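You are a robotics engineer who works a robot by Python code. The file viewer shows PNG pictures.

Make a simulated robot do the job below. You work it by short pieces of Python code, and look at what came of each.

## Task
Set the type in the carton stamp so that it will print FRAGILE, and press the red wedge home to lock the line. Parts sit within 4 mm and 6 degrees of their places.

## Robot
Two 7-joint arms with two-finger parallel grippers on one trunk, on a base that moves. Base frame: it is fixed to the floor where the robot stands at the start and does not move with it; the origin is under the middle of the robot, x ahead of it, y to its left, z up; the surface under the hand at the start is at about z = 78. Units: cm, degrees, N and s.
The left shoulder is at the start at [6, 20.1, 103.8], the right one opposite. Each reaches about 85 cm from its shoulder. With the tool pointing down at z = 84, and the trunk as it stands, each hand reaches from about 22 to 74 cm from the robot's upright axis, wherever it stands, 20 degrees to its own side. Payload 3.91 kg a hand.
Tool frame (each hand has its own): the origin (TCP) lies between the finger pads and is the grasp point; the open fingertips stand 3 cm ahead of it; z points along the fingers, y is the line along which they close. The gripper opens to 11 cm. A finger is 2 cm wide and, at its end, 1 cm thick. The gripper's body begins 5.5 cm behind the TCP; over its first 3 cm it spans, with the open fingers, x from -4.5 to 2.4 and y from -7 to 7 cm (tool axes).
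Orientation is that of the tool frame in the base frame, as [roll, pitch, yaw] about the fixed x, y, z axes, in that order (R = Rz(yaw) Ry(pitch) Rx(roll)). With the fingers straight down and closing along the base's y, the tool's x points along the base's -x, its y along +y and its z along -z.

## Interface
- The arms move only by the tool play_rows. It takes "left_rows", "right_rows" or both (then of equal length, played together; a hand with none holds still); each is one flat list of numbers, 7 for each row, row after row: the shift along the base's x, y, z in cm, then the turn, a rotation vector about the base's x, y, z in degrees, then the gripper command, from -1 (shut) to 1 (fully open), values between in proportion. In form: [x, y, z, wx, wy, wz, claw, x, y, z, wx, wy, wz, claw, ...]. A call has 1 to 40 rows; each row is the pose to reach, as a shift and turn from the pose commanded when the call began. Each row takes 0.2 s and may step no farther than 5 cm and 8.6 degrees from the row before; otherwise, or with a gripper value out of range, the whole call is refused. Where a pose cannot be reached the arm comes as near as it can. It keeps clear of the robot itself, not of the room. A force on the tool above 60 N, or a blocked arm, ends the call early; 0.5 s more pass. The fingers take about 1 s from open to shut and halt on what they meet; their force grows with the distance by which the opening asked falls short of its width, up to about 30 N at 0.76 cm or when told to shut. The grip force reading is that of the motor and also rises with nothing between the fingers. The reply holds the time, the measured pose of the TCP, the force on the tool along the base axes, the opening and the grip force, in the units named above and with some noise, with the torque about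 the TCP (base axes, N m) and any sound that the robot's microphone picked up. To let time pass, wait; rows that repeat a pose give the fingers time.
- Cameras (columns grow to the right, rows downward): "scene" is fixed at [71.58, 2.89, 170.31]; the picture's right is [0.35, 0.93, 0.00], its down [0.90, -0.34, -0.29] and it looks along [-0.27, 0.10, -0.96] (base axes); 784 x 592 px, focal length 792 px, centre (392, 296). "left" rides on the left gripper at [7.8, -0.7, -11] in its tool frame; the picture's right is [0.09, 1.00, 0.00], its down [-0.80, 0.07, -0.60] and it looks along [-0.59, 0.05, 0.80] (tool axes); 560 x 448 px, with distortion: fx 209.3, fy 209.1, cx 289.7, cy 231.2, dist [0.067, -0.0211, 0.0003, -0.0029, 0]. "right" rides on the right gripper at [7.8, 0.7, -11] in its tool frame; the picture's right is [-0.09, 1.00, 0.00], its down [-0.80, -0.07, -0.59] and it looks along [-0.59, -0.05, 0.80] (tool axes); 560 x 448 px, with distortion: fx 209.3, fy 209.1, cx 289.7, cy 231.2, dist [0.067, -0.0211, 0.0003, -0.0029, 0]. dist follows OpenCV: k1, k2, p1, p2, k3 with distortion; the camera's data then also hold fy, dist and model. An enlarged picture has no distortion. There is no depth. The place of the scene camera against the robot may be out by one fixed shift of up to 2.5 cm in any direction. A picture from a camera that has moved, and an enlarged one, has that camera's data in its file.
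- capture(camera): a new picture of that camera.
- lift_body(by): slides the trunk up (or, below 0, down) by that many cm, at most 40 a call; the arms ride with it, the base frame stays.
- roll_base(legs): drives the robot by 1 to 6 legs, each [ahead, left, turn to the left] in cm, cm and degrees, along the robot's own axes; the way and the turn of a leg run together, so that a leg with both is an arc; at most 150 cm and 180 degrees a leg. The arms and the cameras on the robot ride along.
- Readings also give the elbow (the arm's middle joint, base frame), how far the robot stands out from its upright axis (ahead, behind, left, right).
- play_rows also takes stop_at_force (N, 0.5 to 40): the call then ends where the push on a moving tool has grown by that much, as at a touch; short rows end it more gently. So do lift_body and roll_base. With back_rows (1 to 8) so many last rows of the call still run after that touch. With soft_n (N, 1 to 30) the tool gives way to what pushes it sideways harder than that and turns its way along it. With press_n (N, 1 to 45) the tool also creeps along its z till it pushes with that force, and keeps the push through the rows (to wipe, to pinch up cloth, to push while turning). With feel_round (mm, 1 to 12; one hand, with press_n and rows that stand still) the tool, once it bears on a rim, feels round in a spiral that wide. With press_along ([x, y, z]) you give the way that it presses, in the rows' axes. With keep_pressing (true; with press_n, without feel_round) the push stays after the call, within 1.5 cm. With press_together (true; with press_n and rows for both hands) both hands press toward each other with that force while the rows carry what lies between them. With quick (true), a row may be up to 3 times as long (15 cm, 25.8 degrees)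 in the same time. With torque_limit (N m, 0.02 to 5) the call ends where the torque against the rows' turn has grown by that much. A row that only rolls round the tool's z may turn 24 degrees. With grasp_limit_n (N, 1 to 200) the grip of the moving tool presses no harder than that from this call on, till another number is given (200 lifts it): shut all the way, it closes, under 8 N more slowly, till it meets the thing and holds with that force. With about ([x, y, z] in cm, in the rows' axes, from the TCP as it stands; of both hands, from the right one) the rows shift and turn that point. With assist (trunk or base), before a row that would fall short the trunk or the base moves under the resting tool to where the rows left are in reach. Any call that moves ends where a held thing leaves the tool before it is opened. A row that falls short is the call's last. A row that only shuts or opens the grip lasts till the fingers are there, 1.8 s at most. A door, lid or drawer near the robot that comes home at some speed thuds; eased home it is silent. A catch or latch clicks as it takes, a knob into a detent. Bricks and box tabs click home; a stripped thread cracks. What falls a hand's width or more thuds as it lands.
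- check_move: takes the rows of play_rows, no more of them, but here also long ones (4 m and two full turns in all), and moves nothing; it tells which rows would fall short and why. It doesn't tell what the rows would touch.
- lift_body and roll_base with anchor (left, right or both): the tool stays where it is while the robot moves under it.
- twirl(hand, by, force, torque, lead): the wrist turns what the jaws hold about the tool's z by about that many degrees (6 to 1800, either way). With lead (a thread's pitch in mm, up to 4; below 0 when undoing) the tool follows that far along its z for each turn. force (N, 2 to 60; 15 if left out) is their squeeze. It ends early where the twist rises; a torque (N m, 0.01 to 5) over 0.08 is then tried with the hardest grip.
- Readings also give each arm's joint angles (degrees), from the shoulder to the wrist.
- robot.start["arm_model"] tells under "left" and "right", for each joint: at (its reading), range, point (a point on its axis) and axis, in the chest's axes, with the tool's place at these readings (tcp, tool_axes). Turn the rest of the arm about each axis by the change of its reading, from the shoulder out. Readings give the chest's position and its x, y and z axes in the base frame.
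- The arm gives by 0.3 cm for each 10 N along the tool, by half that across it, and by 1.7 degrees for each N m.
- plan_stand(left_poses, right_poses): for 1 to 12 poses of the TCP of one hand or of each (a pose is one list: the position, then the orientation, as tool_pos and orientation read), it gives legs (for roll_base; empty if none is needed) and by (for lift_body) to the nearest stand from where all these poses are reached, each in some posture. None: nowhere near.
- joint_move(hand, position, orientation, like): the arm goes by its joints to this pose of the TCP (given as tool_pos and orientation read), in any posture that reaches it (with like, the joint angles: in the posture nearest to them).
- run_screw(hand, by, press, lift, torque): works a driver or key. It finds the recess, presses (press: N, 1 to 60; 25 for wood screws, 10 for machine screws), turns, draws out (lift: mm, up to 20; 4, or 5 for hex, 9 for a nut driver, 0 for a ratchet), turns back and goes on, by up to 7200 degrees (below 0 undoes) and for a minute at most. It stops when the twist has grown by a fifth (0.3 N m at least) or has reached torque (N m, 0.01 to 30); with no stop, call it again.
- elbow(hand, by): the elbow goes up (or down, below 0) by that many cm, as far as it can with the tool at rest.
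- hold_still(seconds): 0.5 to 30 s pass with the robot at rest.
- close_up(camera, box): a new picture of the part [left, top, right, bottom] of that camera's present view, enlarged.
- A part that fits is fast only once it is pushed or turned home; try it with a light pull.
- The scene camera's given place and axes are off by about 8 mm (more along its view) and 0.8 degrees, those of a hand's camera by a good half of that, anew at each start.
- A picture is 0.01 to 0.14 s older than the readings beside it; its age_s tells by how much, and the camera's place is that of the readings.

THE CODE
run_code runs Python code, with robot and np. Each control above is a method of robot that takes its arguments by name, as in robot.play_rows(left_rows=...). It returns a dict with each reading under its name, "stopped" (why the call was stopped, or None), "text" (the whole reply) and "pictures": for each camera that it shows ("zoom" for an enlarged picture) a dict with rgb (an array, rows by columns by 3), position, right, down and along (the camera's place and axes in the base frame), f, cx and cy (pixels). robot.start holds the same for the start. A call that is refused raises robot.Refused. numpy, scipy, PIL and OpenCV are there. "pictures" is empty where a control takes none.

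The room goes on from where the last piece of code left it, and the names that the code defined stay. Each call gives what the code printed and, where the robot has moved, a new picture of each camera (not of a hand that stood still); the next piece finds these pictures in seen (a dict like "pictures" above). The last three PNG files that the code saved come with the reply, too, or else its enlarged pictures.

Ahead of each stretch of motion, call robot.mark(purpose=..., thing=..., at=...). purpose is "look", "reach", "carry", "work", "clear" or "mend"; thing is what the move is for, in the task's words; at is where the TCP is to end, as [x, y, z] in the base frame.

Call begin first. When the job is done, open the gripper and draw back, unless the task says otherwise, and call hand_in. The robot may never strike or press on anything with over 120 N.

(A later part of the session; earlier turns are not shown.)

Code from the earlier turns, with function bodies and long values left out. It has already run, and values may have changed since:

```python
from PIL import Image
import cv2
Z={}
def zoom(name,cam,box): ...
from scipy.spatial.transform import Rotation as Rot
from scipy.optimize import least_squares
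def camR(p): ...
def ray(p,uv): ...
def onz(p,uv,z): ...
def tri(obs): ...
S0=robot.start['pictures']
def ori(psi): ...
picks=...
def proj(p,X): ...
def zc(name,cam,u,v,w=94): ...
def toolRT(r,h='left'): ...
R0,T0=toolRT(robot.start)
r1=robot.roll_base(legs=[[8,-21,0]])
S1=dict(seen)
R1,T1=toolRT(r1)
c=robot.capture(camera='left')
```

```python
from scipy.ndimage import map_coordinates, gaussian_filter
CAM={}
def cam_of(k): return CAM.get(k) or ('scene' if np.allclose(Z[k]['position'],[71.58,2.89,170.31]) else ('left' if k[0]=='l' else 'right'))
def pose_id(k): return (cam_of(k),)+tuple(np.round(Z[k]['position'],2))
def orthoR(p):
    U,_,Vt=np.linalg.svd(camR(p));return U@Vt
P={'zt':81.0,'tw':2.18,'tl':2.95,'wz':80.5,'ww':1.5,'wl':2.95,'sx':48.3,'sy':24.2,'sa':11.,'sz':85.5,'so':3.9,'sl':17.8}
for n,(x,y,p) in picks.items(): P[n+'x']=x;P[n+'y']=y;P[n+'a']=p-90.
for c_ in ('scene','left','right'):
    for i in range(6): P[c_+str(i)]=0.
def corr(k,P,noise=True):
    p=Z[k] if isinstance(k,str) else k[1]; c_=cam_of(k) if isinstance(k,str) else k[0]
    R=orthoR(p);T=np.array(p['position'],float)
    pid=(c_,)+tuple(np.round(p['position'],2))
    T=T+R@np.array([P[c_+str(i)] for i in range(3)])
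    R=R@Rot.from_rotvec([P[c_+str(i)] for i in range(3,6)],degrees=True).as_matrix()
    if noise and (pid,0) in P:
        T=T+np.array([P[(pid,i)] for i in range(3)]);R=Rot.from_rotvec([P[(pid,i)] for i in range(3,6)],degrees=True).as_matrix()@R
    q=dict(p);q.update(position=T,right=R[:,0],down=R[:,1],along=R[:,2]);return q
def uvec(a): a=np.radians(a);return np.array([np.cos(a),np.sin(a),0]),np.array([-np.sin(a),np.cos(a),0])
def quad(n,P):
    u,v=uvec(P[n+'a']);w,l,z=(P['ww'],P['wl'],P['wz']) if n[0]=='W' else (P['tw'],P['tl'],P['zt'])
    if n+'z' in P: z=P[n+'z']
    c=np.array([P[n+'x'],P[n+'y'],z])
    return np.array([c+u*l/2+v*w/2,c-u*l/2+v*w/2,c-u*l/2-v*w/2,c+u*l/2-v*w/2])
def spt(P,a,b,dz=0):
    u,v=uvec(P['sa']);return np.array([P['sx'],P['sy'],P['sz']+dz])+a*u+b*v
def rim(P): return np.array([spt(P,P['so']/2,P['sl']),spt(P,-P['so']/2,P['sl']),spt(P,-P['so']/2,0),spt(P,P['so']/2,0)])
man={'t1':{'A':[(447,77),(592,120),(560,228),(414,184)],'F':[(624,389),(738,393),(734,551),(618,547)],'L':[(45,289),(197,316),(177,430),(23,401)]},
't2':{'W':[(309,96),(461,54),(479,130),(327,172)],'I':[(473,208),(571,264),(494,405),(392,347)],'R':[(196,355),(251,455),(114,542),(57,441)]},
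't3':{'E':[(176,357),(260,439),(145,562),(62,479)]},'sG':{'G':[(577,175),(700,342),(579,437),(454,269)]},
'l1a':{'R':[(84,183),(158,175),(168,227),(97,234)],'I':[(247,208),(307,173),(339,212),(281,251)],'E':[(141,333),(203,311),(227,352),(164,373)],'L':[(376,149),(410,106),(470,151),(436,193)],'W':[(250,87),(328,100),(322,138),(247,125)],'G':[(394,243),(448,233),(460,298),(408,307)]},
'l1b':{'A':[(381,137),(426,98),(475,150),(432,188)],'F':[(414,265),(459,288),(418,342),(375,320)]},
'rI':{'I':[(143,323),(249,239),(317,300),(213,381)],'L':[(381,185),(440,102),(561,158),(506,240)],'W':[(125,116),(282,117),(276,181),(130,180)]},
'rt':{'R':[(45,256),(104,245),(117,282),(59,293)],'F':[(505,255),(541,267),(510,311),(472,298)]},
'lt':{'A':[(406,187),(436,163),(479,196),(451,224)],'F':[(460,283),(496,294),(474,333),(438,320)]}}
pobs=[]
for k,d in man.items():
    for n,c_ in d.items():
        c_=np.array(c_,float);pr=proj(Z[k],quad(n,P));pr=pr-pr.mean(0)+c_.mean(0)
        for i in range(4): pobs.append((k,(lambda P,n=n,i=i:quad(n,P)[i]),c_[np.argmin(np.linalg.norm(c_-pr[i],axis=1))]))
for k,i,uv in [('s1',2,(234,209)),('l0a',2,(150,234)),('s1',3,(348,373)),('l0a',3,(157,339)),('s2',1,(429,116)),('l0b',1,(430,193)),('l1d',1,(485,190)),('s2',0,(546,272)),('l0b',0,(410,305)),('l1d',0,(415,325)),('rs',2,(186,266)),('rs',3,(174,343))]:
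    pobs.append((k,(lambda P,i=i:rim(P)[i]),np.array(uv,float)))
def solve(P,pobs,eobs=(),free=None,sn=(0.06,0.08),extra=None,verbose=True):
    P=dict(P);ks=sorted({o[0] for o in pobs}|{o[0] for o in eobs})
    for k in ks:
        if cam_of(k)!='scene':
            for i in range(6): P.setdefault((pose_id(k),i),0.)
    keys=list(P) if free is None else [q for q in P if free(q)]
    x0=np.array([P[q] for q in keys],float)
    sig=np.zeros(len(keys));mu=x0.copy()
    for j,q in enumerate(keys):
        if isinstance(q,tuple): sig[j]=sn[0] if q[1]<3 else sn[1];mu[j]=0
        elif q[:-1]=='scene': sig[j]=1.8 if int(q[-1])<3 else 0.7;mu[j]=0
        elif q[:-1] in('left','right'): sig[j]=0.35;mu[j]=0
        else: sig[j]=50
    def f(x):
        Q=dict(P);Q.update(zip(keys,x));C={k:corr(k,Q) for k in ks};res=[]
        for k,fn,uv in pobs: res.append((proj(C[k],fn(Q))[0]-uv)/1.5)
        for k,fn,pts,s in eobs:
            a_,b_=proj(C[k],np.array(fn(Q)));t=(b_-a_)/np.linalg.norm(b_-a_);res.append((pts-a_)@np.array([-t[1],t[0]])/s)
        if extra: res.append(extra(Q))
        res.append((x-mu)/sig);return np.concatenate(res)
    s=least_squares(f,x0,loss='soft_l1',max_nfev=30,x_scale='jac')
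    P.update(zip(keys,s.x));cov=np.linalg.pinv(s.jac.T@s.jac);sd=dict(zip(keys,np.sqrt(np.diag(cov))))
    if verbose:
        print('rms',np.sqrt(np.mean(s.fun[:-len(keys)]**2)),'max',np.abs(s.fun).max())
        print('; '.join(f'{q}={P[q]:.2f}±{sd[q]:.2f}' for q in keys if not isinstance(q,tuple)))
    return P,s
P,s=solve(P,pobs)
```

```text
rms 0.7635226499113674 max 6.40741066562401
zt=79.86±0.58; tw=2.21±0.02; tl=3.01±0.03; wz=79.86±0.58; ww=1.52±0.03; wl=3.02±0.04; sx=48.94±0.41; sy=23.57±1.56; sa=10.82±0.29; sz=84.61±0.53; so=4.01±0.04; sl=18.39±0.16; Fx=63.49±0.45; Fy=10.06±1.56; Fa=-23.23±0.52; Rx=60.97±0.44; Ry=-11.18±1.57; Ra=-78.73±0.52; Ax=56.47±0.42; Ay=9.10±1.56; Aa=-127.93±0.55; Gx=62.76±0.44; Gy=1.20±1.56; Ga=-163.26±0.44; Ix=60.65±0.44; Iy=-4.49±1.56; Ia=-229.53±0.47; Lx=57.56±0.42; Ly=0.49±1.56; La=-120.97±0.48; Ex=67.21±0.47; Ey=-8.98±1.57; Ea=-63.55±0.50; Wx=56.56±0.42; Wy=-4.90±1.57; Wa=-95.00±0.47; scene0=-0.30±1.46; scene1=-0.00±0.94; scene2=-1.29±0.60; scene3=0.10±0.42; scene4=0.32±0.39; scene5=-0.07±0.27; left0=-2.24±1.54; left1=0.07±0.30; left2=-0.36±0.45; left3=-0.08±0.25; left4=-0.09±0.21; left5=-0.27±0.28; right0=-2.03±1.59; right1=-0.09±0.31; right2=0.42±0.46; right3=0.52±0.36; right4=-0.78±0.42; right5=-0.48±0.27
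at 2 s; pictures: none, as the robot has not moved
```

```python
import inspect
def solve(P,pobs,eobs=(),free=None,sn=(0.06,0.08),extra=None,verbose=True,nf=15):
    P=dict(P);ks=sorted({o[0] for o in pobs}|{o[0] for o in eobs})
    for k in ks:
        if cam_of(k)!='scene':
            for i in range(6): P.setdefault((pose_id(k),i),0.)
    keys=list(P) if free is None else [q for q in P if free(q)]
    x0=np.array([P[q] for q in keys],float)
    sig=np.zeros(len(keys));mu=x0.copy()
    for j,q in enumerate(keys):
        if isinstance(q,tuple): sig[j]=sn[0] if q[1]<3 else sn[1];mu[j]=0
        elif q[:-1]=='scene': sig[j]=1.8 if int(q[-1])<3 else 0.7;mu[j]=0
        elif q[:-1] in('left','right'): sig[j]=0.35;mu[j]=0
        else: sig[j]=50
    byk={k:([o for o in pobs if o[0]==k],[o for o in eobs if o[0]==k]) for k in ks}
    class Rec(dict):
        def __getitem__(s,q): s.used.add(q);return dict.__getitem__(s,q)
    def fk(k,Q):
        if k is None: return np.array(extra(Q),float)
        C=corr(k,Q);res=[]
        for _,fn,uv in byk[k][0]: res.append((proj(C,fn(Q))[0]-uv)/1.5)
        for _,fn,pts,s in byk[k][1]:
            a_,b_=proj(C,np.array(fn(Q)));t=(b_-a_)/np.linalg.norm(b_-a_);res.append((pts-a_)@np.array([-t[1],t[0]])/s)
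        return np.concatenate(res)
    blocks=ks+([None] if extra else []);idx={q:j for j,q in enumerate(keys)}
    x=x0.copy()
    for it in range(nf):
        Q=dict(P);Q.update(zip(keys,x));H=np.diag(1/sig**2);g=(x-mu)/sig**2;RR={}
        for k in blocks:
            Qr=Rec(Q);Qr.used=set();r=fk(k,Qr);RR[k]=r;J=np.zeros((len(r),len(keys)))
            for q in Qr.used:
                if q in idx:
                    o=Q[q];Q[q]=o+1e-4;J[:,idx[q]]=(fk(k,Q)-r)/1e-4;Q[q]=o
            w=1/np.sqrt(1+(r/1.5)**2) if k is not None else np.ones(len(r))
            H+=J.T@(J*w[:,None]);g+=J.T@(w*r)
        dx=-np.linalg.solve(H,g);x+=dx
        if np.abs(dx).max()<0.004: break
    P.update(zip(keys,x));sd=dict(zip(keys,np.sqrt(np.diag(np.linalg.inv(H)))))
    if verbose:
        print('rms',{k:round(float(np.sqrt(np.mean(r**2))),1) for k,r in RR.items()})
        print('; '.join(f'{q}={P[q]:.2f}±{sd[q]:.2f}' for q in keys if not isinstance(q,tuple) and sd[q]<40))
    return P,RR
def chan(k,mode='g'):
    im=Z[k]['rgb'].astype(float)
    g={'g':im.mean(2),'r':im[...,0]-im[...,1],'G':im[...,1],'y':(im[...,0]+im[...,1])/2-im[...,2]}[mode]
    return gaussian_filter(g,0.8)
def fit_edge(g,a,b,inside,pol=1,sr=5,t0=0.15,t1=0.85,n=24,thr=3):
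    # pol=1: brighter on the side of 'inside'
    a=np.array(a,float);b=np.array(b,float);t=(b-a)/np.linalg.norm(b-a);nn=np.array([-t[1],t[0]])
    if (np.array(inside)-a)@nn<0: nn=-nn
    ds=np.arange(-sr,sr+.01,0.25);pts=[]
    for s in np.linspace(t0,t1,n):
        c=a+(b-a)*s;q=c+ds[:,None]*nn
        if q.min()<2 or q[:,0].max()>g.shape[1]-3 or q[:,1].max()>g.shape[0]-3: continue
        v=map_coordinates(g,[q[:,1]-.5,q[:,0]-.5],order=1);d=gaussian_filter(np.gradient(v)*4*pol,2);i=np.argmax(d)
        if d[i]>thr and 0<i<len(ds)-1: pts.append(((c-a)@t,ds[i]))
    if len(pts)<6: return None
    pts=np.array(pts);best=None
    for i in range(len(pts)):
        for j in range(i+3,len(pts),2):
            m=(pts[j,1]-pts[i,1])/(pts[j,0]-pts[i,0]);ok=np.abs(pts[:,1]-pts[i,1]-m*(pts[:,0]-pts[i,0]))<0.7
            if best is None or ok.sum()>best.sum(): best=ok
    if best.sum()<6 or best.sum()<0.5*len(pts): return None
    q=pts[best];c=np.polyfit(q[:,0],q[:,1],1)
    return np.array([a+t*s+nn*np.polyval(c,s) for s in (q[0,0],q[-1,0])])
def quad_edges(k,fn,P,mode='g',sr=5,edges=range(4),s=1.0,pol=1,**kw):
    g=chan(k,mode);pr=proj(corr(k,P),fn(P));out=[]
    for i in edges:
        e=fit_edge(g,pr[i],pr[(i+1)%4],pr.mean(0),pol,sr,**kw)
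        if e is not None: out.append((k,(lambda Q,i=i,fn=fn:fn(Q)[[i,(i+1)%4]]),e,s))
    return out
def type_edges(k,names,P,sr=4,**kw):
    return sum([quad_edges(k,(lambda Q,n=n:quad(n,Q)),P,'r' if n[0]=='W' else 'g',sr,**kw) for n in names],[])
def draw(k,eobs,P,fns=(),fn='dbg.png'):
    im=Z[k]['rgb'].copy();C=corr(k,P)
    for f_ in fns: cv2.polylines(im,[np.round((proj(C,f_)-.5)*16).astype(np.int32)],True,(0,255,0),1,cv2.LINE_AA,4)
    for o in eobs:
        if o[0]==k: cv2.polylines(im,[np.round((o[2]-.5)*16).astype(np.int32)],False,(255,0,255),1,cv2.LINE_AA,4)
    if fn: Image.fromarray(im).save(fn)
    return im
eobs=[]
for k,ns in {'t1':'AFL','t2':'IR','t3':'E','sG':'G','l1a':'RIELG','l1b':'AF','r0a':'RIELG','r0b':'F','l0d':'AF','l0c':'R','r1a':'IL','r1b':'AFG'}.items(): eobs+=type_edges(k,ns,P)
pob2=pobs[-12:]+[o for o in pobs if o[1].__defaults__[0]=='W']
P,RR=solve(P,pob2,eobs)
Z['sc1']=S1['scene'];Z['l1']=S1['left'];Z['r1']=S1['right']
print('cup',tri([(corr('sc1',P),(452.5,534)),(corr('l1',P),(318,241)),(corr('r1',P),(458,245))]))
print('box corner',onz(corr('sc1',P),(538,506),85))
Image.fromarray(np.hstack([draw('l1a',eobs,P,fn=None),draw('r1b',eobs,P,fn=None)])).save('dbg.png')
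```

```text
rms {'l0a': 0.2, 'l0b': 0.7, 'l0c': 0.4, 'l0d': 0.3, 'l1a': 0.2, 'l1b': 0.2, 'l1d': 0.3, 'r0a': 0.2, 'r0b': 0.2, 'r1a': 0.2, 'r1b': 0.3, 'rI': 1.6, 'rs': 0.9, 's1': 0.5, 's2': 0.3, 'sG': 0.2, 't1': 0.1, 't2': 0.2, 't3': 0.2}
zt=80.34±0.32; tw=2.20±0.01; tl=3.01±0.01; wz=80.30±0.32; ww=1.51±0.02; wl=2.99±0.02; sx=48.81±0.28; sy=25.86±0.28; sa=10.85±0.19; sz=85.00±0.30; so=3.99±0.03; sl=18.30±0.09; Fx=63.27±0.30; Fy=12.44±0.27; Fa=-23.09±0.37; Rx=60.76±0.29; Ry=-8.64±0.27; Ra=-78.22±0.38; Ax=56.29±0.29; Ay=11.47±0.27; Aa=-127.69±0.40; Gx=62.53±0.29; Gy=3.63±0.27; Ga=-163.31±0.34; Ix=60.44±0.29; Iy=-2.02±0.26; Ia=-229.39±0.39; Lx=57.37±0.29; Ly=2.92±0.26; La=-121.34±0.40; Ex=66.96±0.30; Ey=-6.47±0.27; Ea=-63.92±0.40; Wx=56.39±0.29; Wy=-2.43±0.26; Wa=-94.92±0.40; scene0=1.70±0.54; scene1=-0.79±0.59; scene2=-0.81±0.35; scene3=0.25±0.33; scene4=0.42±0.30; scene5=-0.09±0.18; left0=0.09±0.26; left1=0.20±0.26; left2=-0.37±0.25; left3=-0.19±0.18; left4=-0.09±0.13; left5=-0.35±0.16; right0=-0.14±0.26; right1=-0.21±0.26; right2=0.41±0.25; right3=0.46±0.17; right4=-0.14±0.15; right5=-0.46±0.16
cup (array([73.73 , 11.514, 83.326]), array([0.23 , 0.265, 0.275]))
box corner [74.483 20.796 85.   ]
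at 2 s; pictures: dbg.png
```

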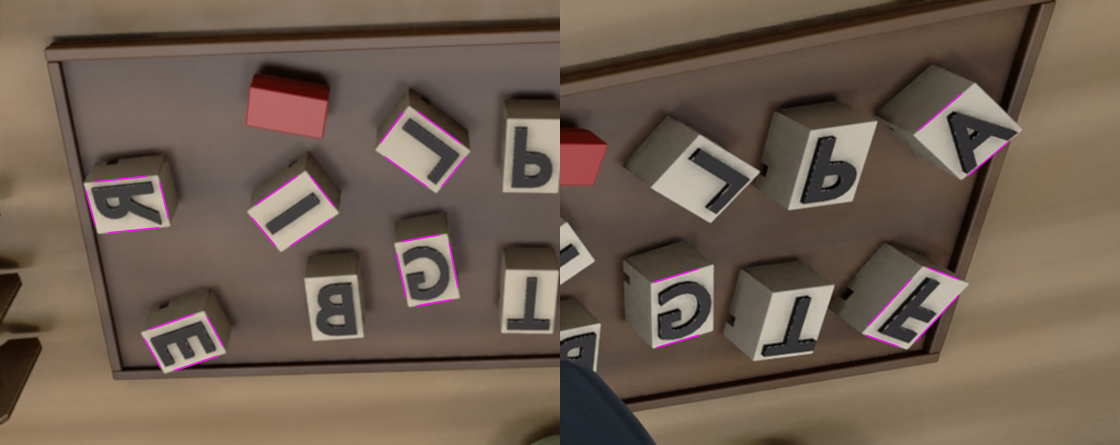

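```python
from scipy.interpolate import PchipInterpolator
def Rpsi(psi): return Rot.from_euler('z',psi,degrees=True).as_matrix()@np.diag([-1.,1,-1])
def psi_of(R): return np.degrees(np.arctan2(-R[0,1],R[1,1]))
MOUNT=np.array([7.8,-0.7,-11.]);RM=R1.T@orthoR(S1['left'])
cmd=np.array([46.93,1.38,115.12,0.1,11.0])   # x y z psi opening, as commanded
LOG=[]
def claw(o): return float(np.clip(o/5.5-1,-1,1))
def to_rows(pts): return [float(v) for p in pts for v in (*(p[:3]-cmd[:3]),0,0,p[3]-cmd[3],claw(p[4]))]
def ease(s): return s*s*(3-2*s)
def line(tg,v=3.5,w=8.0,nmin=2,a=None):
    a=cmd if a is None else np.array(a,float);tg=np.array(tg,float)
    n=max(nmin,int(np.ceil(1.5*max(np.linalg.norm(tg[:3]-a[:3])/v,abs(tg[3]-a[3])/w))))
    return [a+(tg-a)*ease((i+1)/n) for i in range(n)]
def brief(r):
    R,T=toolRT(r)
    print('t',r['time'],'stopped',r['stopped'],'pos',T,'psi %.1f'%psi_of(R),'ori',r['left_orientation'],'F',r['left_ft_force'],'M',r['left_wrist_torque'],'open',r['left_opening'],'grip',r['left_grasp_force'],'cmd',cmd)
    known=('time','left_','right_','trunk travel','robot x','stands out','chest')
    for l in r['text'].split('\n'):
        if not l.startswith(known) or 'mean' in l: print('   >',l)
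def play(pts,**kw):
    global cmd,last
    r=robot.play_rows(left_rows=to_rows(pts),**kw);last=r
    if r['stopped'] is None: cmd=np.array(pts[-1],float)
    else:
        R,T=toolRT(r);ps=psi_of(R);ps+=360*round((pts[-1][3]-ps)/360);cmd=np.array([*T,ps,pts[-1][4]])
    LOG.append((cmd.copy(),{k:v for k,v in r.items() if k!='pictures'}));brief(r);return r
tg=[P['Fx'],P['Fy'],88.0,P['Fa']+90,4.6]
pts=line(tg)
ck=robot.check_move(left_rows=to_rows(pts));print(ck['text'],ck.keys())
if 'short' not in ck['text'] or 'no row' in ck['text'].lower():
    robot.mark(purpose='reach',thing='type F',at=[P['Fx'],P['Fy'],82.3])
    r=play(pts);print(r['left_joint angles'],r['left_elbow'],r['chest position'],r['pictures'].keys())
```

```text
every row is in reach dict_keys(['stopped', 'text', 'every row is in reach', 'pictures'])
t 6.2 stopped None pos [63.08 12.2  88.05] psi 67.3 ori [179.9, -0.2, -112.7] F [0.0, 0.6, -0.3] M [0.01, -0.02, -0.01] open 4.6 grip 0.1 cmd [63.271 12.444 88.    66.91   4.6  ]
   > left joints allow a turn about the tool's z of: [260.0, -150.0]
[2.6, 43.9, -15.3, 77.1, -10.7, 55.9, 59.4] [37.62, 8.7, 126.55] [8.34, -20.63, 103.7] dict_keys([])
at 6 s; pictures: scene, left
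```

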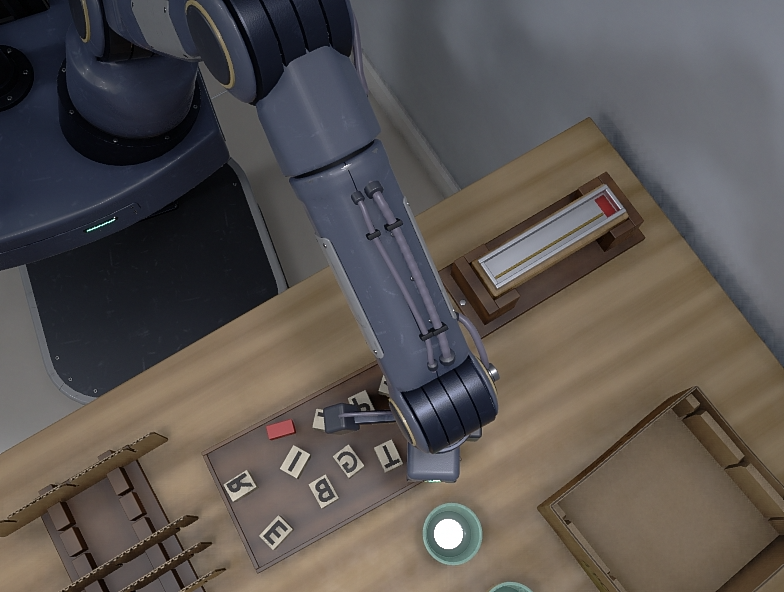

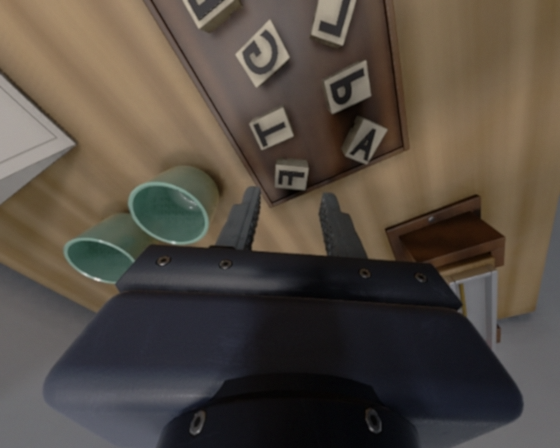

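```python
S2=dict(seen);Z['l2']=S2['left']
def tool_from_cam(p):
    R=orthoR(p)@RM.T;return R,np.array(p['position'])-R@MOUNT
for p_ in (S0['left'],S1['left'],S2['left']):
    R,T=tool_from_cam(p_);print(T,Rot.from_matrix(R).as_euler('xyz',degrees=True))
zc('l2G','left',263,55);zc('l2A','left',362,135);zc('l2s','left',470,295);zc('l2F','left',291,175);zc('l2f','left',292,205,130)
print('cup',tri([(corr('sc1',P),(452.5,534)),(corr('l2',P),(170,213)),(corr('r1',P),(458,245))]))
e2=type_edges('l2F','F',P,14)+type_edges('l2A','A',P,14)+type_edges('l2G','G',P,14)
Image.fromarray(np.hstack([draw(k,e2,P,[quad(k[-1],P)],fn=None) for k in ('l2F','l2A','l2G')])).save('dbg.png')
Image.fromarray(Z['l2f']['rgb']).save('f.png');draw('l2s',[],P,[rim(P)],'s.png')
```

```text
[ 38.609  22.096 115.081] [179.998  -0.066 179.894]
[ 46.93    1.364 115.166] [-180.    -0.1 -179.9]
[63.177 12.371 88.161] [-179.966   -0.134 -112.908]
cup (array([73.791, 11.404, 83.546]), array([0.141, 0.239, 0.303]))
at 6 s; pictures: dbg.png, f.png, s.png
```

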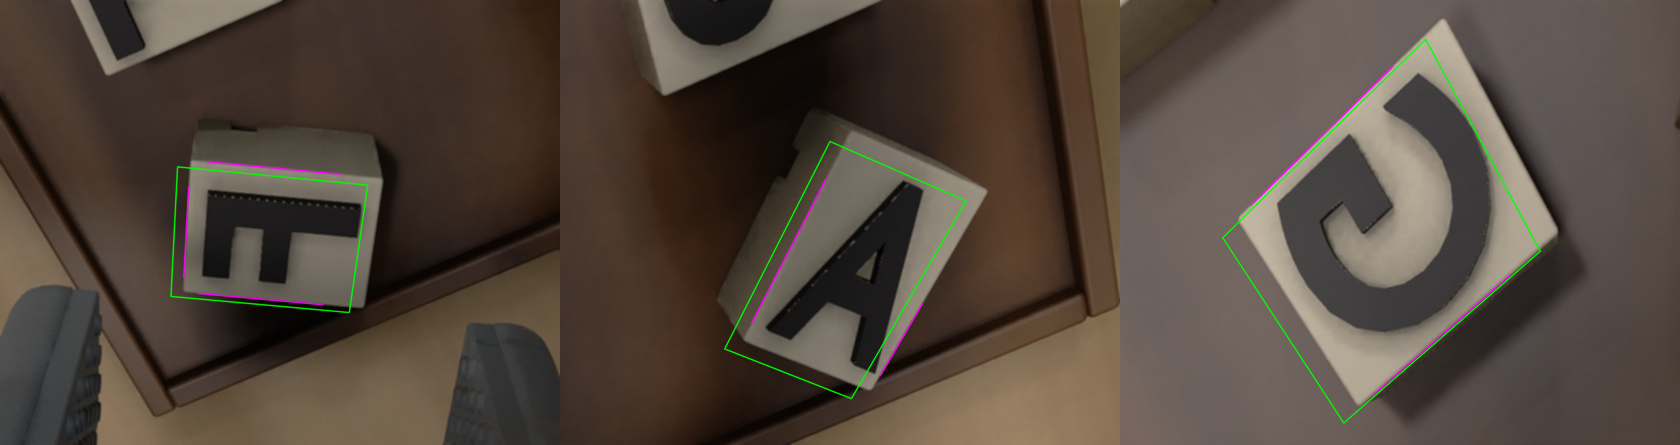

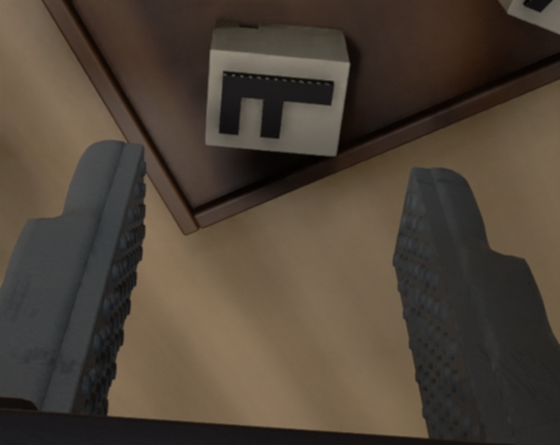

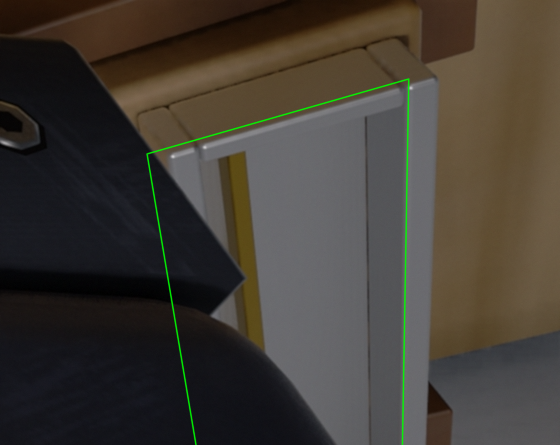

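```python
def addman(k,n,c_):
    c_=np.array(c_,float);pr=proj(corr(k,P),quad(n,P));pr=pr-pr.mean(0)+c_.mean(0)
    return [(k,(lambda P,n=n,i=i:quad(n,P)[i]),c_[np.argmin(np.linalg.norm(c_-pr[i],axis=1))]) for i in range(4)]
tmp=addman('l2F','F',[(191,159),(383,179),(365,307),(183,291)])+addman('l2A','A',[(289,130),(428,190),(312,390),(183,340)])+addman('l2G','G',[(324,18),(439,232),(239,405),(118,218)])
pob2+=[('l2s',(lambda P:rim(P)[2]),np.array([438.,78]))]
P,RR=solve(P,pob2+tmp,eobs,sn=(0.08,0.1),verbose=False)
e2=type_edges('l2F','F',P,6)+type_edges('l2A','A',P,6)+type_edges('l2G','G',P,6);print(len(e2))
eobs+=e2
P,RR=solve(P,pob2,eobs,sn=(0.08,0.1))
def toolcam(k,P):
    # corrected camera in the tool frame
    R=RM@Rot.from_rotvec([P['left'+str(i)] for i in range(3,6)],degrees=True).as_matrix();T=MOUNT+RM@np.array([P['left'+str(i)] for i in range(3)])
    q=dict(Z[k]);q.update(position=T,right=R[:,0],down=R[:,1],along=R[:,2]);return q
FO=[('l0f2',(163,35),1,5.49),('l0f2',(122,157),-1,5.49),('lt',(331,118),1,-5.49),('l2f',(144,145),1,-2.3),('l2f',(412,167),1,2.3),('l2f',(392,262),-1,2.3),('l2F',(99,290),1,-2.3),('l2F',(467,323),1,2.3)]
for k,uv,sx,y in FO:
    o,d=ray(toolcam(k,P),uv);print(k,y,o+d*(y-o[1])/d[1],o+d*(3-o[2])/d[2])
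print(RM)
```

```text
12
rms {'l0a': 0.2, 'l0b': 0.7, 'l0c': 0.4, 'l0d': 0.3, 'l1a': 0.2, 'l1b': 0.2, 'l1d': 0.3, 'l2A': 0.2, 'l2F': 0.4, 'l2G': 0.3, 'l2s': 0.3, 'r0a': 0.2, 'r0b': 0.2, 'r1a': 0.1, 'r1b': 0.3, 'rI': 1.6, 'rs': 0.9, 's1': 0.6, 's2': 0.3, 'sG': 0.2, 't1': 0.2, 't2': 0.2, 't3': 0.2}
zt=80.53±0.28; tw=2.19±0.01; tl=2.99±0.01; wz=80.48±0.28; ww=1.50±0.02; wl=2.98±0.02; sx=48.75±0.11; sy=25.63±0.10; sa=10.77±0.20; sz=85.18±0.28; so=3.97±0.03; sl=18.23±0.06; Fx=63.14±0.12; Fy=12.27±0.11; Fa=-23.12±0.31; Rx=60.62±0.15; Ry=-8.72±0.15; Ra=-78.29±0.39; Ax=56.19±0.12; Ay=11.31±0.11; Aa=-127.79±0.30; Gx=62.39±0.13; Gy=3.49±0.12; Ga=-163.39±0.25; Ix=60.31±0.14; Iy=-2.14±0.13; Ia=-229.46±0.39; Lx=57.25±0.13; Ly=2.79±0.12; La=-121.41±0.40; Ex=66.79±0.15; Ey=-6.58±0.15; Ea=-63.99±0.41; Wx=56.27±0.13; Wy=-2.53±0.13; Wa=-94.99±0.40; scene0=1.32±0.41; scene1=-1.01±0.49; scene2=-0.56±0.30; scene3=0.14±0.30; scene4=0.55±0.25; scene5=-0.06±0.18; left0=-0.06±0.13; left1=0.19±0.19; left2=-0.35±0.21; left3=-0.14±0.13; left4=-0.11±0.13; left5=-0.28±0.16; right0=-0.19±0.19; right1=-0.20±0.22; right2=0.39±0.23; right3=0.49±0.16; right4=-0.16±0.15; right5=-0.41±0.16
l0f2 5.49 [0.989 5.49  3.096] [1.034 5.448 3.   ]
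l0f2 5.49 [-0.906  5.49   3.101] [-0.845  5.446  3.   ]
lt -5.49 [ 1.038 -5.49   2.991] [ 1.034 -5.493  3.   ]
l2f -2.3 [ 1.341 -2.3    2.355] [ 1.036 -2.372  3.   ]
l2f 2.3 [1.044 2.3   3.023] [1.055 2.295 3.   ]
l2f 2.3 [-0.957  2.3    3.084] [-0.905  2.282  3.   ]
l2F -2.3 [ 1.365 -2.3    2.363] [ 1.065 -2.371  3.   ]
l2F 2.3 [1.001 2.3   3.096] [1.046 2.28  3.   ]
[[ 0.088 -0.801 -0.592]
 [ 0.996  0.071  0.053]
 [-0.    -0.594  0.804]]
at 6 s; pictures: none, as the robot has not moved
```

```python
P['fw']=1.93;P['ft']=3.0
def fingers(Q):
    res=[]
    for k,uv,sx,y in FO: res+=list((proj(toolcam(k,Q),np.array([sx*Q['fw']/2,y+0.02*np.sign(y),Q['ft']]))[0]-uv)/3.5)
    return res+[(Q['ft']-3)/0.1]
P,RR=solve(P,pob2,eobs,sn=(0.08,0.1),extra=fingers)
def sloc(X,P_=None):
    Q=P_ or P;u,v=uvec(Q['sa']);d=np.array(X)-[Q['sx'],Q['sy'],Q['sz']];return np.array([d@u,d@v,d[2]])
def T_(*o):
    X,e=tri([(corr(k,P),uv) for k,uv in o]);return X,e
for nm,o in {'red nn':[('s2',(357,207)),('l0b',(357,213)),('l1d',(378,215))],'red nf':[('s2',(413,175)),('l0b',(397,210)),('l1d',(424,211))],'red ff':[('l0b',(387,278)),('l1d',(384,297))],'red fn':[('l0b',(347,281)),('l1d',(338,302))]}.items():
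    X,e=T_(*o);print(nm,sloc(X),e)
print('F bottom',T_(('l2F',(374,135)),('l1b',(412,241))), 'A bottom',T_(('l2A',(157,299)),('t1',(557,243))))
print('wall end inner top',[sloc(onz(corr('s2',P),uv,P['sz'])) for uv in [(428,148),(516,262),(443,136),(531,252)]])
print('wall start top',[sloc(onz(corr('s1',P),uv,P['sz'])) for uv in [(268,221),(351,344),(249,232),(336,353)]])
def rect(k,P,dz=0,ar=(-3,3),br=(-1,20),s=50):
    aa,bb=np.meshgrid(np.arange(ar[0],ar[1],1/s),np.arange(br[0],br[1],1/s),indexing='ij')
    u,v=uvec(P['sa']);X=spt(P,0,0,dz)+aa.reshape(-1,1)*u+bb.reshape(-1,1)*v
    uv=proj(corr(k,P),X).reshape(*aa.shape,2).astype(np.float32)-.5
    return cv2.remap(Z[k]['rgb'],uv[...,0],uv[...,1],cv2.INTER_LINEAR)
Image.fromarray(np.vstack([np.maximum(rect(a_,P),rect(b_,P)) for a_,b_ in [('s1','s2'),('l0a','l0b'),('l1c','l1d'),('l2s','l2s')]])).save('rect.png')
```

```text
rms {'l0a': 0.2, 'l0b': 0.7, 'l0c': 0.4, 'l0d': 0.2, 'l1a': 0.2, 'l1b': 0.2, 'l1d': 0.3, 'l2A': 0.2, 'l2F': 0.4, 'l2G': 0.3, 'l2s': 0.4, 'r0a': 0.2, 'r0b': 0.2, 'r1a': 0.1, 'r1b': 0.3, 'rI': 1.6, 'rs': 0.9, 's1': 0.6, 's2': 0.3, 'sG': 0.2, 't1': 0.2, 't2': 0.2, 't3': 0.2, None: 0.3}
zt=80.61±0.15; tw=2.19±0.01; tl=2.99±0.01; wz=80.56±0.15; ww=1.50±0.02; wl=2.98±0.02; sx=48.77±0.07; sy=25.66±0.08; sa=10.77±0.17; sz=85.26±0.15; so=3.97±0.03; sl=18.22±0.06; Fx=63.14±0.08; Fy=12.31±0.07; Fa=-23.12±0.29; Rx=60.63±0.10; Ry=-8.67±0.09; Ra=-78.29±0.37; Ax=56.20±0.07; Ay=11.35±0.07; Aa=-127.79±0.28; Gx=62.40±0.08; Gy=3.54±0.07; Ga=-163.39±0.23; Ix=60.31±0.09; Iy=-2.08±0.08; Ia=-229.46±0.38; Lx=57.26±0.08; Ly=2.83±0.07; La=-121.41±0.39; Ex=66.79±0.10; Ey=-6.52±0.09; Ea=-64.00±0.39; Wx=56.28±0.09; Wy=-2.48±0.08; Wa=-94.99±0.39; scene0=1.35±0.39; scene1=-0.99±0.48; scene2=-0.57±0.19; scene3=0.17±0.30; scene4=0.55±0.25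; scene5=-0.06±0.16; left0=-0.03±0.04; left1=0.28±0.07; left2=-0.37±0.10; left3=-0.12±0.12; left4=-0.10±0.12; left5=-0.28±0.14; right0=-0.14±0.15; right1=-0.15±0.17; right2=0.37±0.15; right3=0.49±0.16; right4=-0.15±0.15; right5=-0.41±0.15; fw=1.92±0.05; ft=3.01±0.09
red nn [-1.281 16.165 -0.779] [0.03  0.035 0.04 ]
red nf [-1.259 17.531 -0.786] [0.042 0.043 0.048]
red ff [ 1.335 17.67  -0.9  ] [0.003 0.003]
red fn [ 1.346 16.282 -0.919] [0.025 0.025]
F bottom (array([61.364, 12.033, 78.219]), array([0.047, 0.047])) A bottom (array([57.941, 11.867, 78.406]), array([0.011, 0.011]))
wall end inner top [array([-1.419, 17.793,  0.   ]), array([ 1.493, 17.829, -0.   ]), array([-1.474, 18.206,  0.   ]), array([ 1.475, 18.213,  0.   ])]
wall start top [array([-1.418,  0.426,  0.   ]), array([1.509, 0.403, 0.   ]), array([-1.422, -0.013,  0.   ]), array([1.509, 0.055, 0.   ])]
at 6 s; pictures: rect.png
```

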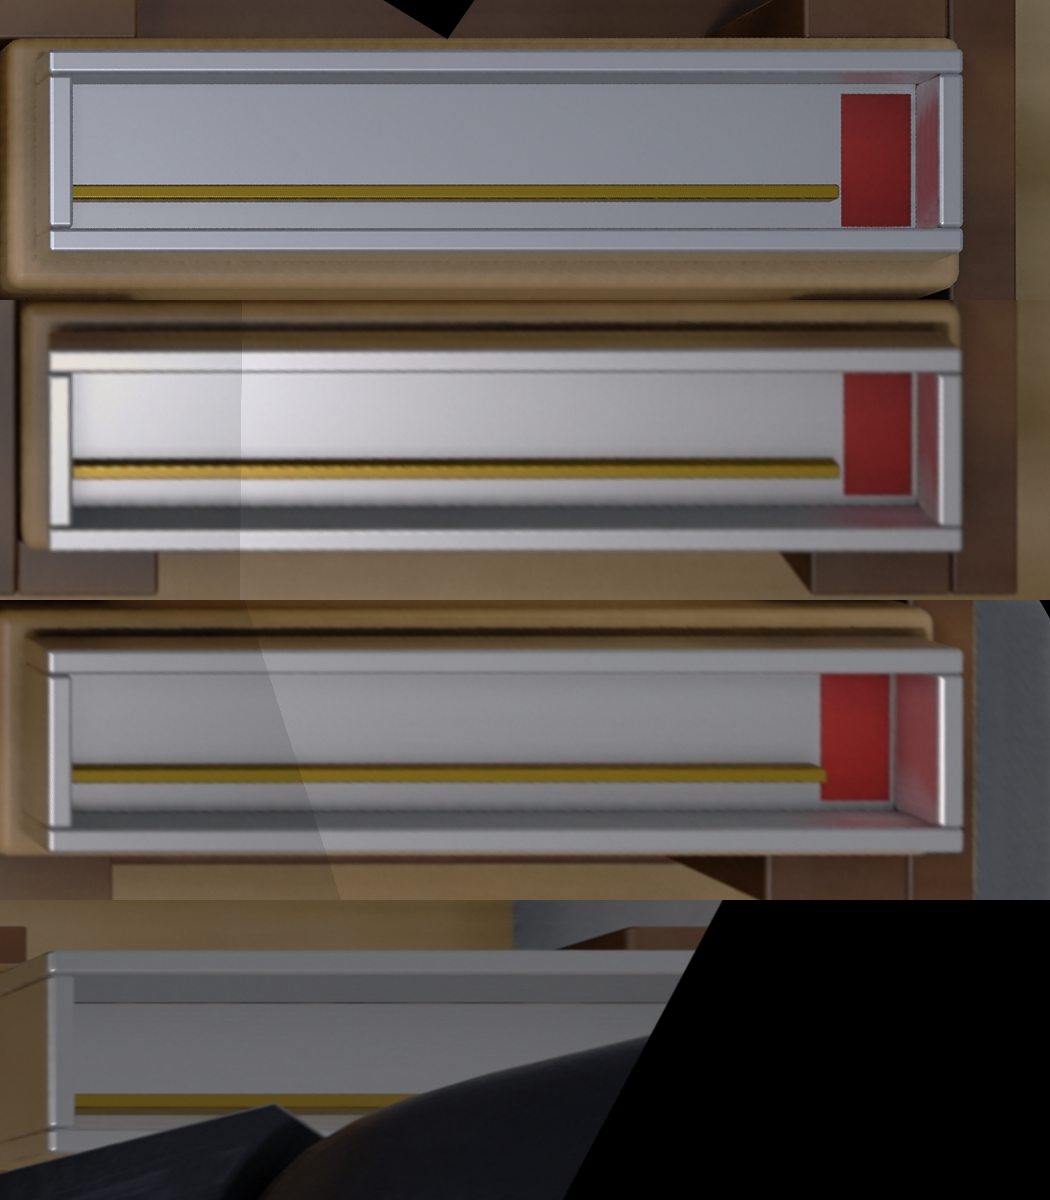

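```python
def tool_est(k,P):
    C=corr(k,P);Tc=toolcam(k,P);R=camR(C)@camR(Tc).T;return R,C['position']-R@Tc['position']
R,T=tool_est('l2F',P);print(T,psi_of(R),Rot.from_matrix(R).as_euler('xyz',degrees=True))
print('tray rim',T_(('l2F',(158,415)),('l1b',(470,362))),T_(('l2A',(559,308)),('l1b',(507,24))))
off=cmd[:4]-np.r_[T,psi_of(R)];print('off',off)
ZG=P['zt']-1.0+3.0
tg=np.r_[np.array([P['Fx'],P['Fy'],ZG,P['Fa']+90])+off,4.2]
robot.mark(purpose='reach',thing='type F',at=[P['Fx'],P['Fy'],ZG])
pts=line(tg,v=1.6);pts+=[tg,np.r_[tg[:4],0]]
r=play(pts,grasp_limit_n=20)
zc('l3F','left',291,190,110);zc('l3A','left',392,125,110)
```

```text
[63.197 12.359 88.139] 67.07335331487855 [-179.986   -0.168 -112.927]
tray rim (array([66.668, 15.694, 78.868]), array([0.004, 0.004])) (array([51.94 , 13.747, 78.89 ]), array([0.036, 0.036]))
off [ 0.074  0.086 -0.139 -0.163]
t 9.0 stopped None pos [62.89 12.37 82.63] psi 66.7 ori [-180.0, -0.1, -113.3] F [0.0, 0.1, -0.2] M [0.01, 0.0, -0.02] open 2.91 grip 17.4 cmd [63.216 12.396 82.47  66.716  0.   ]
   > left_mean force: [0.07, 0.0, -0.18]
   > right_mean force: [0.03, 0.13, 0.19]
   > left joints allow a turn about the tool's z of: [260.0, -150.0]
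at 9 s; pictures: scene, left, 046_zoom.png, 047_zoom.png
```

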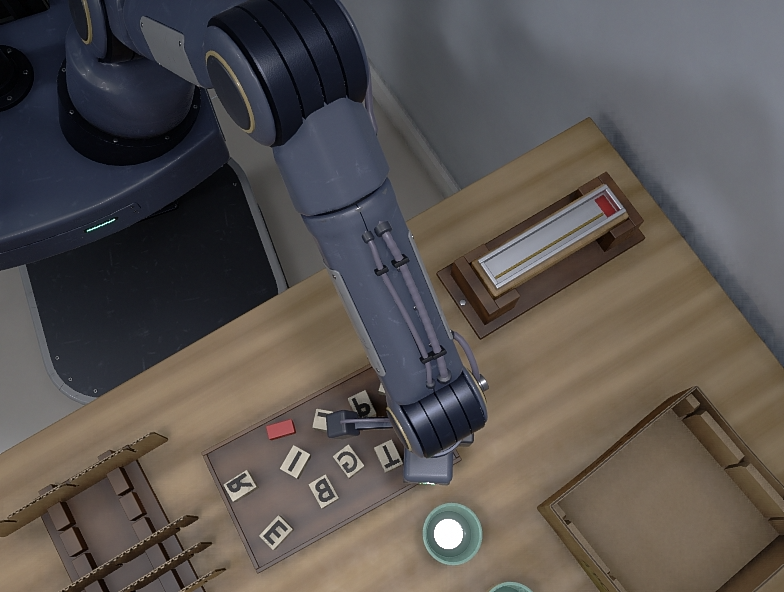

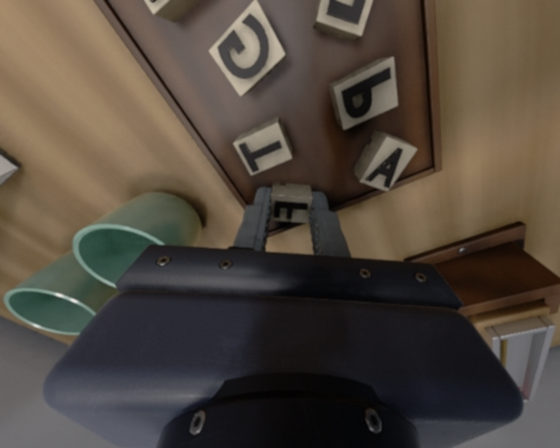

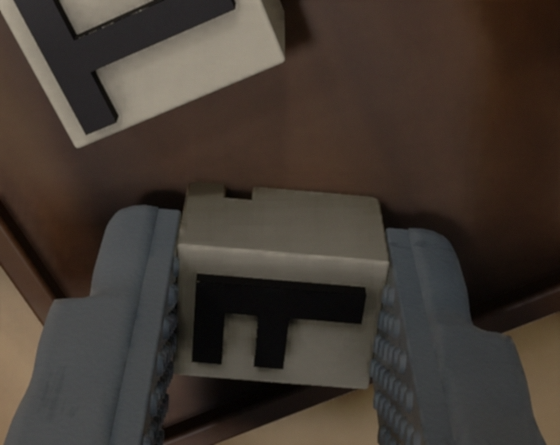

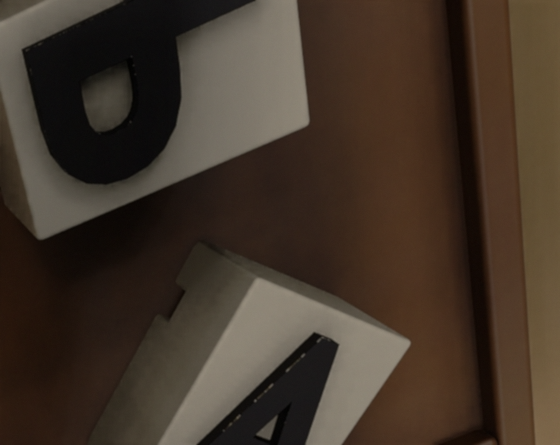

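```python
zc('l3G','left',248,48,125);zc('l3A','left',385,160);zc('l3s','left',513,350);zc('l3F','left',291,205)
print(tool_from_cam(Z['l3F'])[1])
def align(k,names,P,big=14):
    # coarse shift of predicted quads by brute force, then sub-pixel edges
    out=[]
    for n in names:
        g=chan(k,'r' if n[0]=='W' else 'g');pr=proj(corr(k,P),quad(n,P));c=pr.mean(0)
        pts=[];ns=[]
        for i in range(4):
            a_,b_=pr[i],pr[(i+1)%4];t=(b_-a_)/np.linalg.norm(b_-a_);nn=np.array([-t[1],t[0]]);nn*=np.sign((c-a_)@nn)
            for s in np.linspace(.1,.9,14): pts.append(a_+(b_-a_)*s);ns.append(nn)
        pts=np.array(pts);ns=np.array(ns);best=(-1e9,)
        for dx in range(-big,big+1):
            for dy in range(-big,big+1):
                q=pts+[dx-.5,dy-.5];v=map_coordinates(g,(q+2*ns).T[::-1],order=1,mode='nearest')-map_coordinates(g,(q-2*ns).T[::-1],order=1,mode='nearest')
                sc=np.clip(v,-25,25).sum()
                if sc>best[0]: best=(sc,dx,dy)
        pr=pr+best[1:]
        for i in range(4):
            e=fit_edge(g,pr[i],pr[(i+1)%4],pr.mean(0),1,5,thr=2)
            if e is not None: out.append((k,(lambda Q,i=i,n=n:quad(n,Q)[[i,(i+1)%4]]),e,1.0))
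    return out
e3=align('l3G','G',P)+align('l3A','A',P);print(len(e3));eobs+=e3
P['fo']=0.04
FO+=[('l3Fo',(180,210),1,-1.455),('l3Fo',(387,228),1,1.455)]
Z['l3Fo']=robot.close_up(camera='left',box=[236,146,346,234])['pictures']['zoom']
def fingers(Q):
    res=[]
    for k,uv,sx,y in FO: res+=list((proj(toolcam(k,Q),np.array([sx*Q['fw']/2,y+Q['fo']*np.sign(y),Q['ft']]))[0]-uv)/4)
    return res+[(Q['ft']-3)/0.1]
P,RR=solve(P,pob2,eobs,sn=(0.07,0.1),extra=fingers)
print(tool_est('l3F',P)[1])
def hquad(h,w=2.2,l=3.0):
    x,y,z,a=h[:4];R=Rot.from_euler('zy',[a,h[4] if len(h)>4 else 0],degrees=True).as_matrix()
    return np.array([[w/2,l/2,0],[w/2,-l/2,0],[-w/2,-l/2,0],[-w/2,l/2,0]])@R.T+[x,y,z]
im=Z['l3F']['rgb'].copy();C=toolcam('l3F',P)
for q in (hquad([0,0,2,0]),hquad([0,0,4.3,0])[:2]): cv2.polylines(im,[np.round((proj(C,q)-.5)*16).astype(np.int32)],True,(0,255,0),1,cv2.LINE_AA,4)
Image.fromarray(im).save('h.png');draw('l3s',[],P,[rim(P)],'s.png')
```

```text
[62.867 12.308 82.445]
6
rms {'l0a': 0.2, 'l0b': 0.7, 'l0c': 0.4, 'l0d': 0.2, 'l1a': 0.2, 'l1b': 0.2, 'l1d': 0.3, 'l2A': 0.1, 'l2F': 0.3, 'l2G': 0.3, 'l2s': 0.4, 'l3A': 0.2, 'l3G': 0.4, 'r0a': 0.2, 'r0b': 0.2, 'r1a': 0.1, 'r1b': 0.3, 'rI': 1.6, 'rs': 0.9, 's1': 0.6, 's2': 0.3, 'sG': 0.2, 't1': 0.2, 't2': 0.2, 't3': 0.2, None: 0.3}
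zt=80.61±0.14; tw=2.20±0.01; tl=3.00±0.01; wz=80.56±0.15; ww=1.50±0.02; wl=2.98±0.02; sx=48.65±0.06; sy=25.65±0.06; sa=10.76±0.17; sz=85.28±0.14; so=3.98±0.03; sl=18.26±0.05; Fx=63.04±0.06; Fy=12.27±0.07; Fa=-23.14±0.29; Rx=60.52±0.09; Ry=-8.74±0.08; Ra=-78.30±0.37; Ax=56.09±0.06; Ay=11.31±0.06; Aa=-127.82±0.23; Gx=62.30±0.07; Gy=3.49±0.07; Ga=-163.36±0.22; Ix=60.21±0.07; Iy=-2.15±0.07; Ia=-229.47±0.38; Lx=57.15±0.07; Ly=2.78±0.07; La=-121.42±0.39; Ex=66.69±0.09; Ey=-6.59±0.08; Ea=-64.00±0.39; Wx=56.17±0.07; Wy=-2.54±0.07; Wa=-95.00±0.39; scene0=1.31±0.39; scene1=-0.99±0.48; scene2=-0.74±0.20; scene3=0.23±0.30; scene4=0.53±0.25; scene5=-0.04±0.15; left0=-0.04±0.04; left1=0.31±0.07; left2=-0.52±0.14; left3=-0.04±0.11; left4=-0.11±0.11; left5=-0.26±0.14; right0=-0.23±0.14; right1=-0.21±0.16; right2=0.23±0.17; right3=0.50±0.16; right4=-0.15±0.15; right5=-0.40±0.15; fw=1.95±0.06; ft=3.03±0.09; fo=0.07±0.03
[62.976 12.307 82.574]
at 9 s; pictures: h.png, s.png
```

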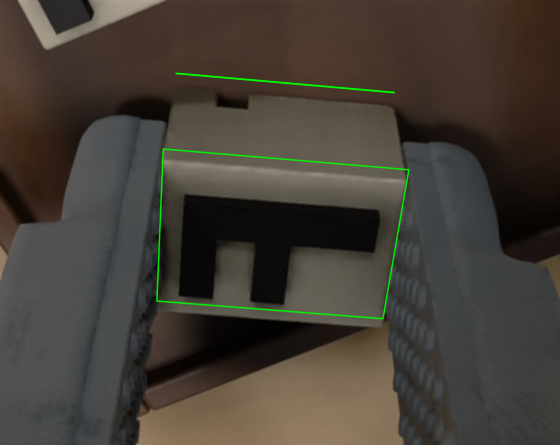

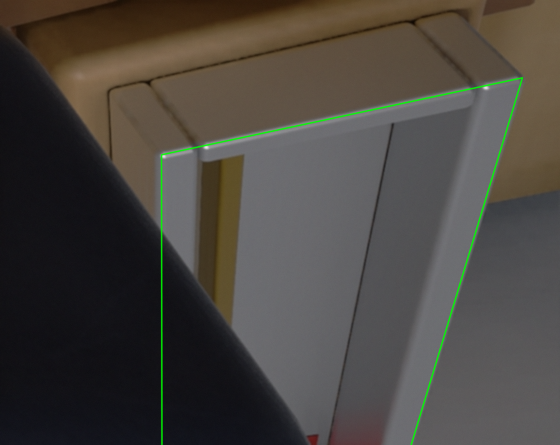

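```python
def held(k,ztop,w=2.2,mode='g',sr=22,show=True):
    C=toolcam(k,P);g=chan(k,mode);pr=proj(C,hquad([0,0,ztop,0],w));out=[]
    for i,sg in ((0,1),(2,-1)):
        e=fit_edge(g,pr[i],pr[i+1],pr.mean(0),1,sr,t0=.08,t1=.92,thr=1.5)
        if e is None: out.append(np.nan);continue
        X=np.array([onz(C,uv,ztop) for uv in e]);out.append(X[:,0].mean()-sg*w/2)
        if show: print('edge',i,X)
    return out
print(held('l3F',1.96,sr=15))
C=toolcam('l3F',P)
for uv in [(176,90),(394,107),(163,159),(405,179)]:
    o,d=ray(C,uv);print(o+d*(1.1-0.13-o[0])/d[0])
def trap(s,f=0.3):
    s=np.clip(s,0,1);v=1/(1-f)
    return v*s*s/(2*f) if s<f else (1-v*(1-s)**2/(2*f) if s>1-f else v*(s-f/2))
def arc(tg,zmax,lead=2,tail=2,v=4.0,w=8.4,op=None):
    a=cmd.copy();tg=np.array(tg,float)
    nm=int(np.ceil(max(np.linalg.norm(tg[:2]-a[:2])/v,abs(tg[3]-a[3])/w)))+3;f=min(3/nm,.5)
    n=lead+nm+tail
    nu=max(3,int(np.ceil((zmax-a[2])/1.8)));nd=max(3,int(np.ceil((zmax-tg[2])/1.3)))
    pts=[]
    for i in range(1,n+1):
        s=trap((i-lead)/nm,f);p=a+(tg-a)*s
        p[2]=a[2]+(zmax-a[2])*ease(min(i/nu,1))-(zmax-tg[2])*ease(np.clip((i-(n-nd))/nd,0,1))
        pts.append(p)
    return pts
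B0=0.42;TH=2.2;HX=-0.13;HZ=1.96
def slot(b,hx,z,op=0):
    X=spt(P,0,b+hx);return np.array([X[0],X[1],z,P['sa']+90,op])
tg=slot(B0+1.1+0.4,HX,P['sz']+0.6+HZ+TH);tg[:3]+=[0.15,0.1,-0.12]
pts=arc(tg,92.3);print(np.array(pts))
ck=robot.check_move(left_rows=to_rows(pts));print(ck['text'])
if 'every row is in reach' in ck['text']:
    robot.mark(purpose='carry',thing='type F',at=list(map(float,slot(B0+1.13,HX,88.64)[:3])))
    r=play(pts);print(r['left_joint angles'],r['left_elbow'],r['chest position'])
    zc('l4h','left',291,205);zc('l4s','left',291,160)
```

```text
edge 0 [[ 0.978  1.266  1.96 ]
 [ 0.979 -1.266  1.96 ]]
edge 2 [[-1.226 -1.265  1.96 ]
 [-1.226  1.267  1.96 ]]
[np.float64(-0.12115469776841126), np.float64(-0.12569860581322745)]
[ 0.97  -1.477  4.05 ]
[0.97  1.498 4.115]
[ 0.97  -1.498  1.992]
[0.97  1.473 2.002]
[[ 63.216  12.396  83.198  66.716   0.   ]
 [ 63.216  12.396  85.018  66.716   0.   ]
 [ 62.807  12.816  87.385  67.662   0.   ]
 [ 61.577  14.076  89.751  70.499   0.   ]
 [ 59.529  16.175  91.572  75.227   0.   ]
 [ 57.07   18.695  92.3    80.901   0.   ]
 [ 54.612  21.214  92.3    86.574   0.   ]
 [ 52.153  23.733  92.3    92.248   0.   ]
 [ 50.105  25.833  92.3    96.976   0.   ]
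 [ 48.876  27.093  92.3    99.813   0.   ]
 [ 48.466  27.513  91.682 100.759   0.   ]
 [ 48.466  27.513  90.534 100.759   0.   ]
 [ 48.466  27.513  89.916 100.759   0.   ]]
every row is in reach
t 11.9 stopped None pos [48.18 27.52 89.91] psi 100.9 ori [180.0, -0.3, -79.1] F [0.3, 0.3, -1.0] M [0.01, 0.01, 0.03] open 2.91 grip 17.5 cmd [ 48.466  27.513  89.916 100.759   0.   ]
   > left joints allow a turn about the tool's z of: [260.0, -150.0]
[15.3, 26.6, -27.0, 93.7, -4.9, 49.6, 64.9] [28.45, 13.4, 130.74] [8.32, -20.7, 103.72]
at 12 s; pictures: scene, left, 056_zoom.png, 057_zoom.png
```

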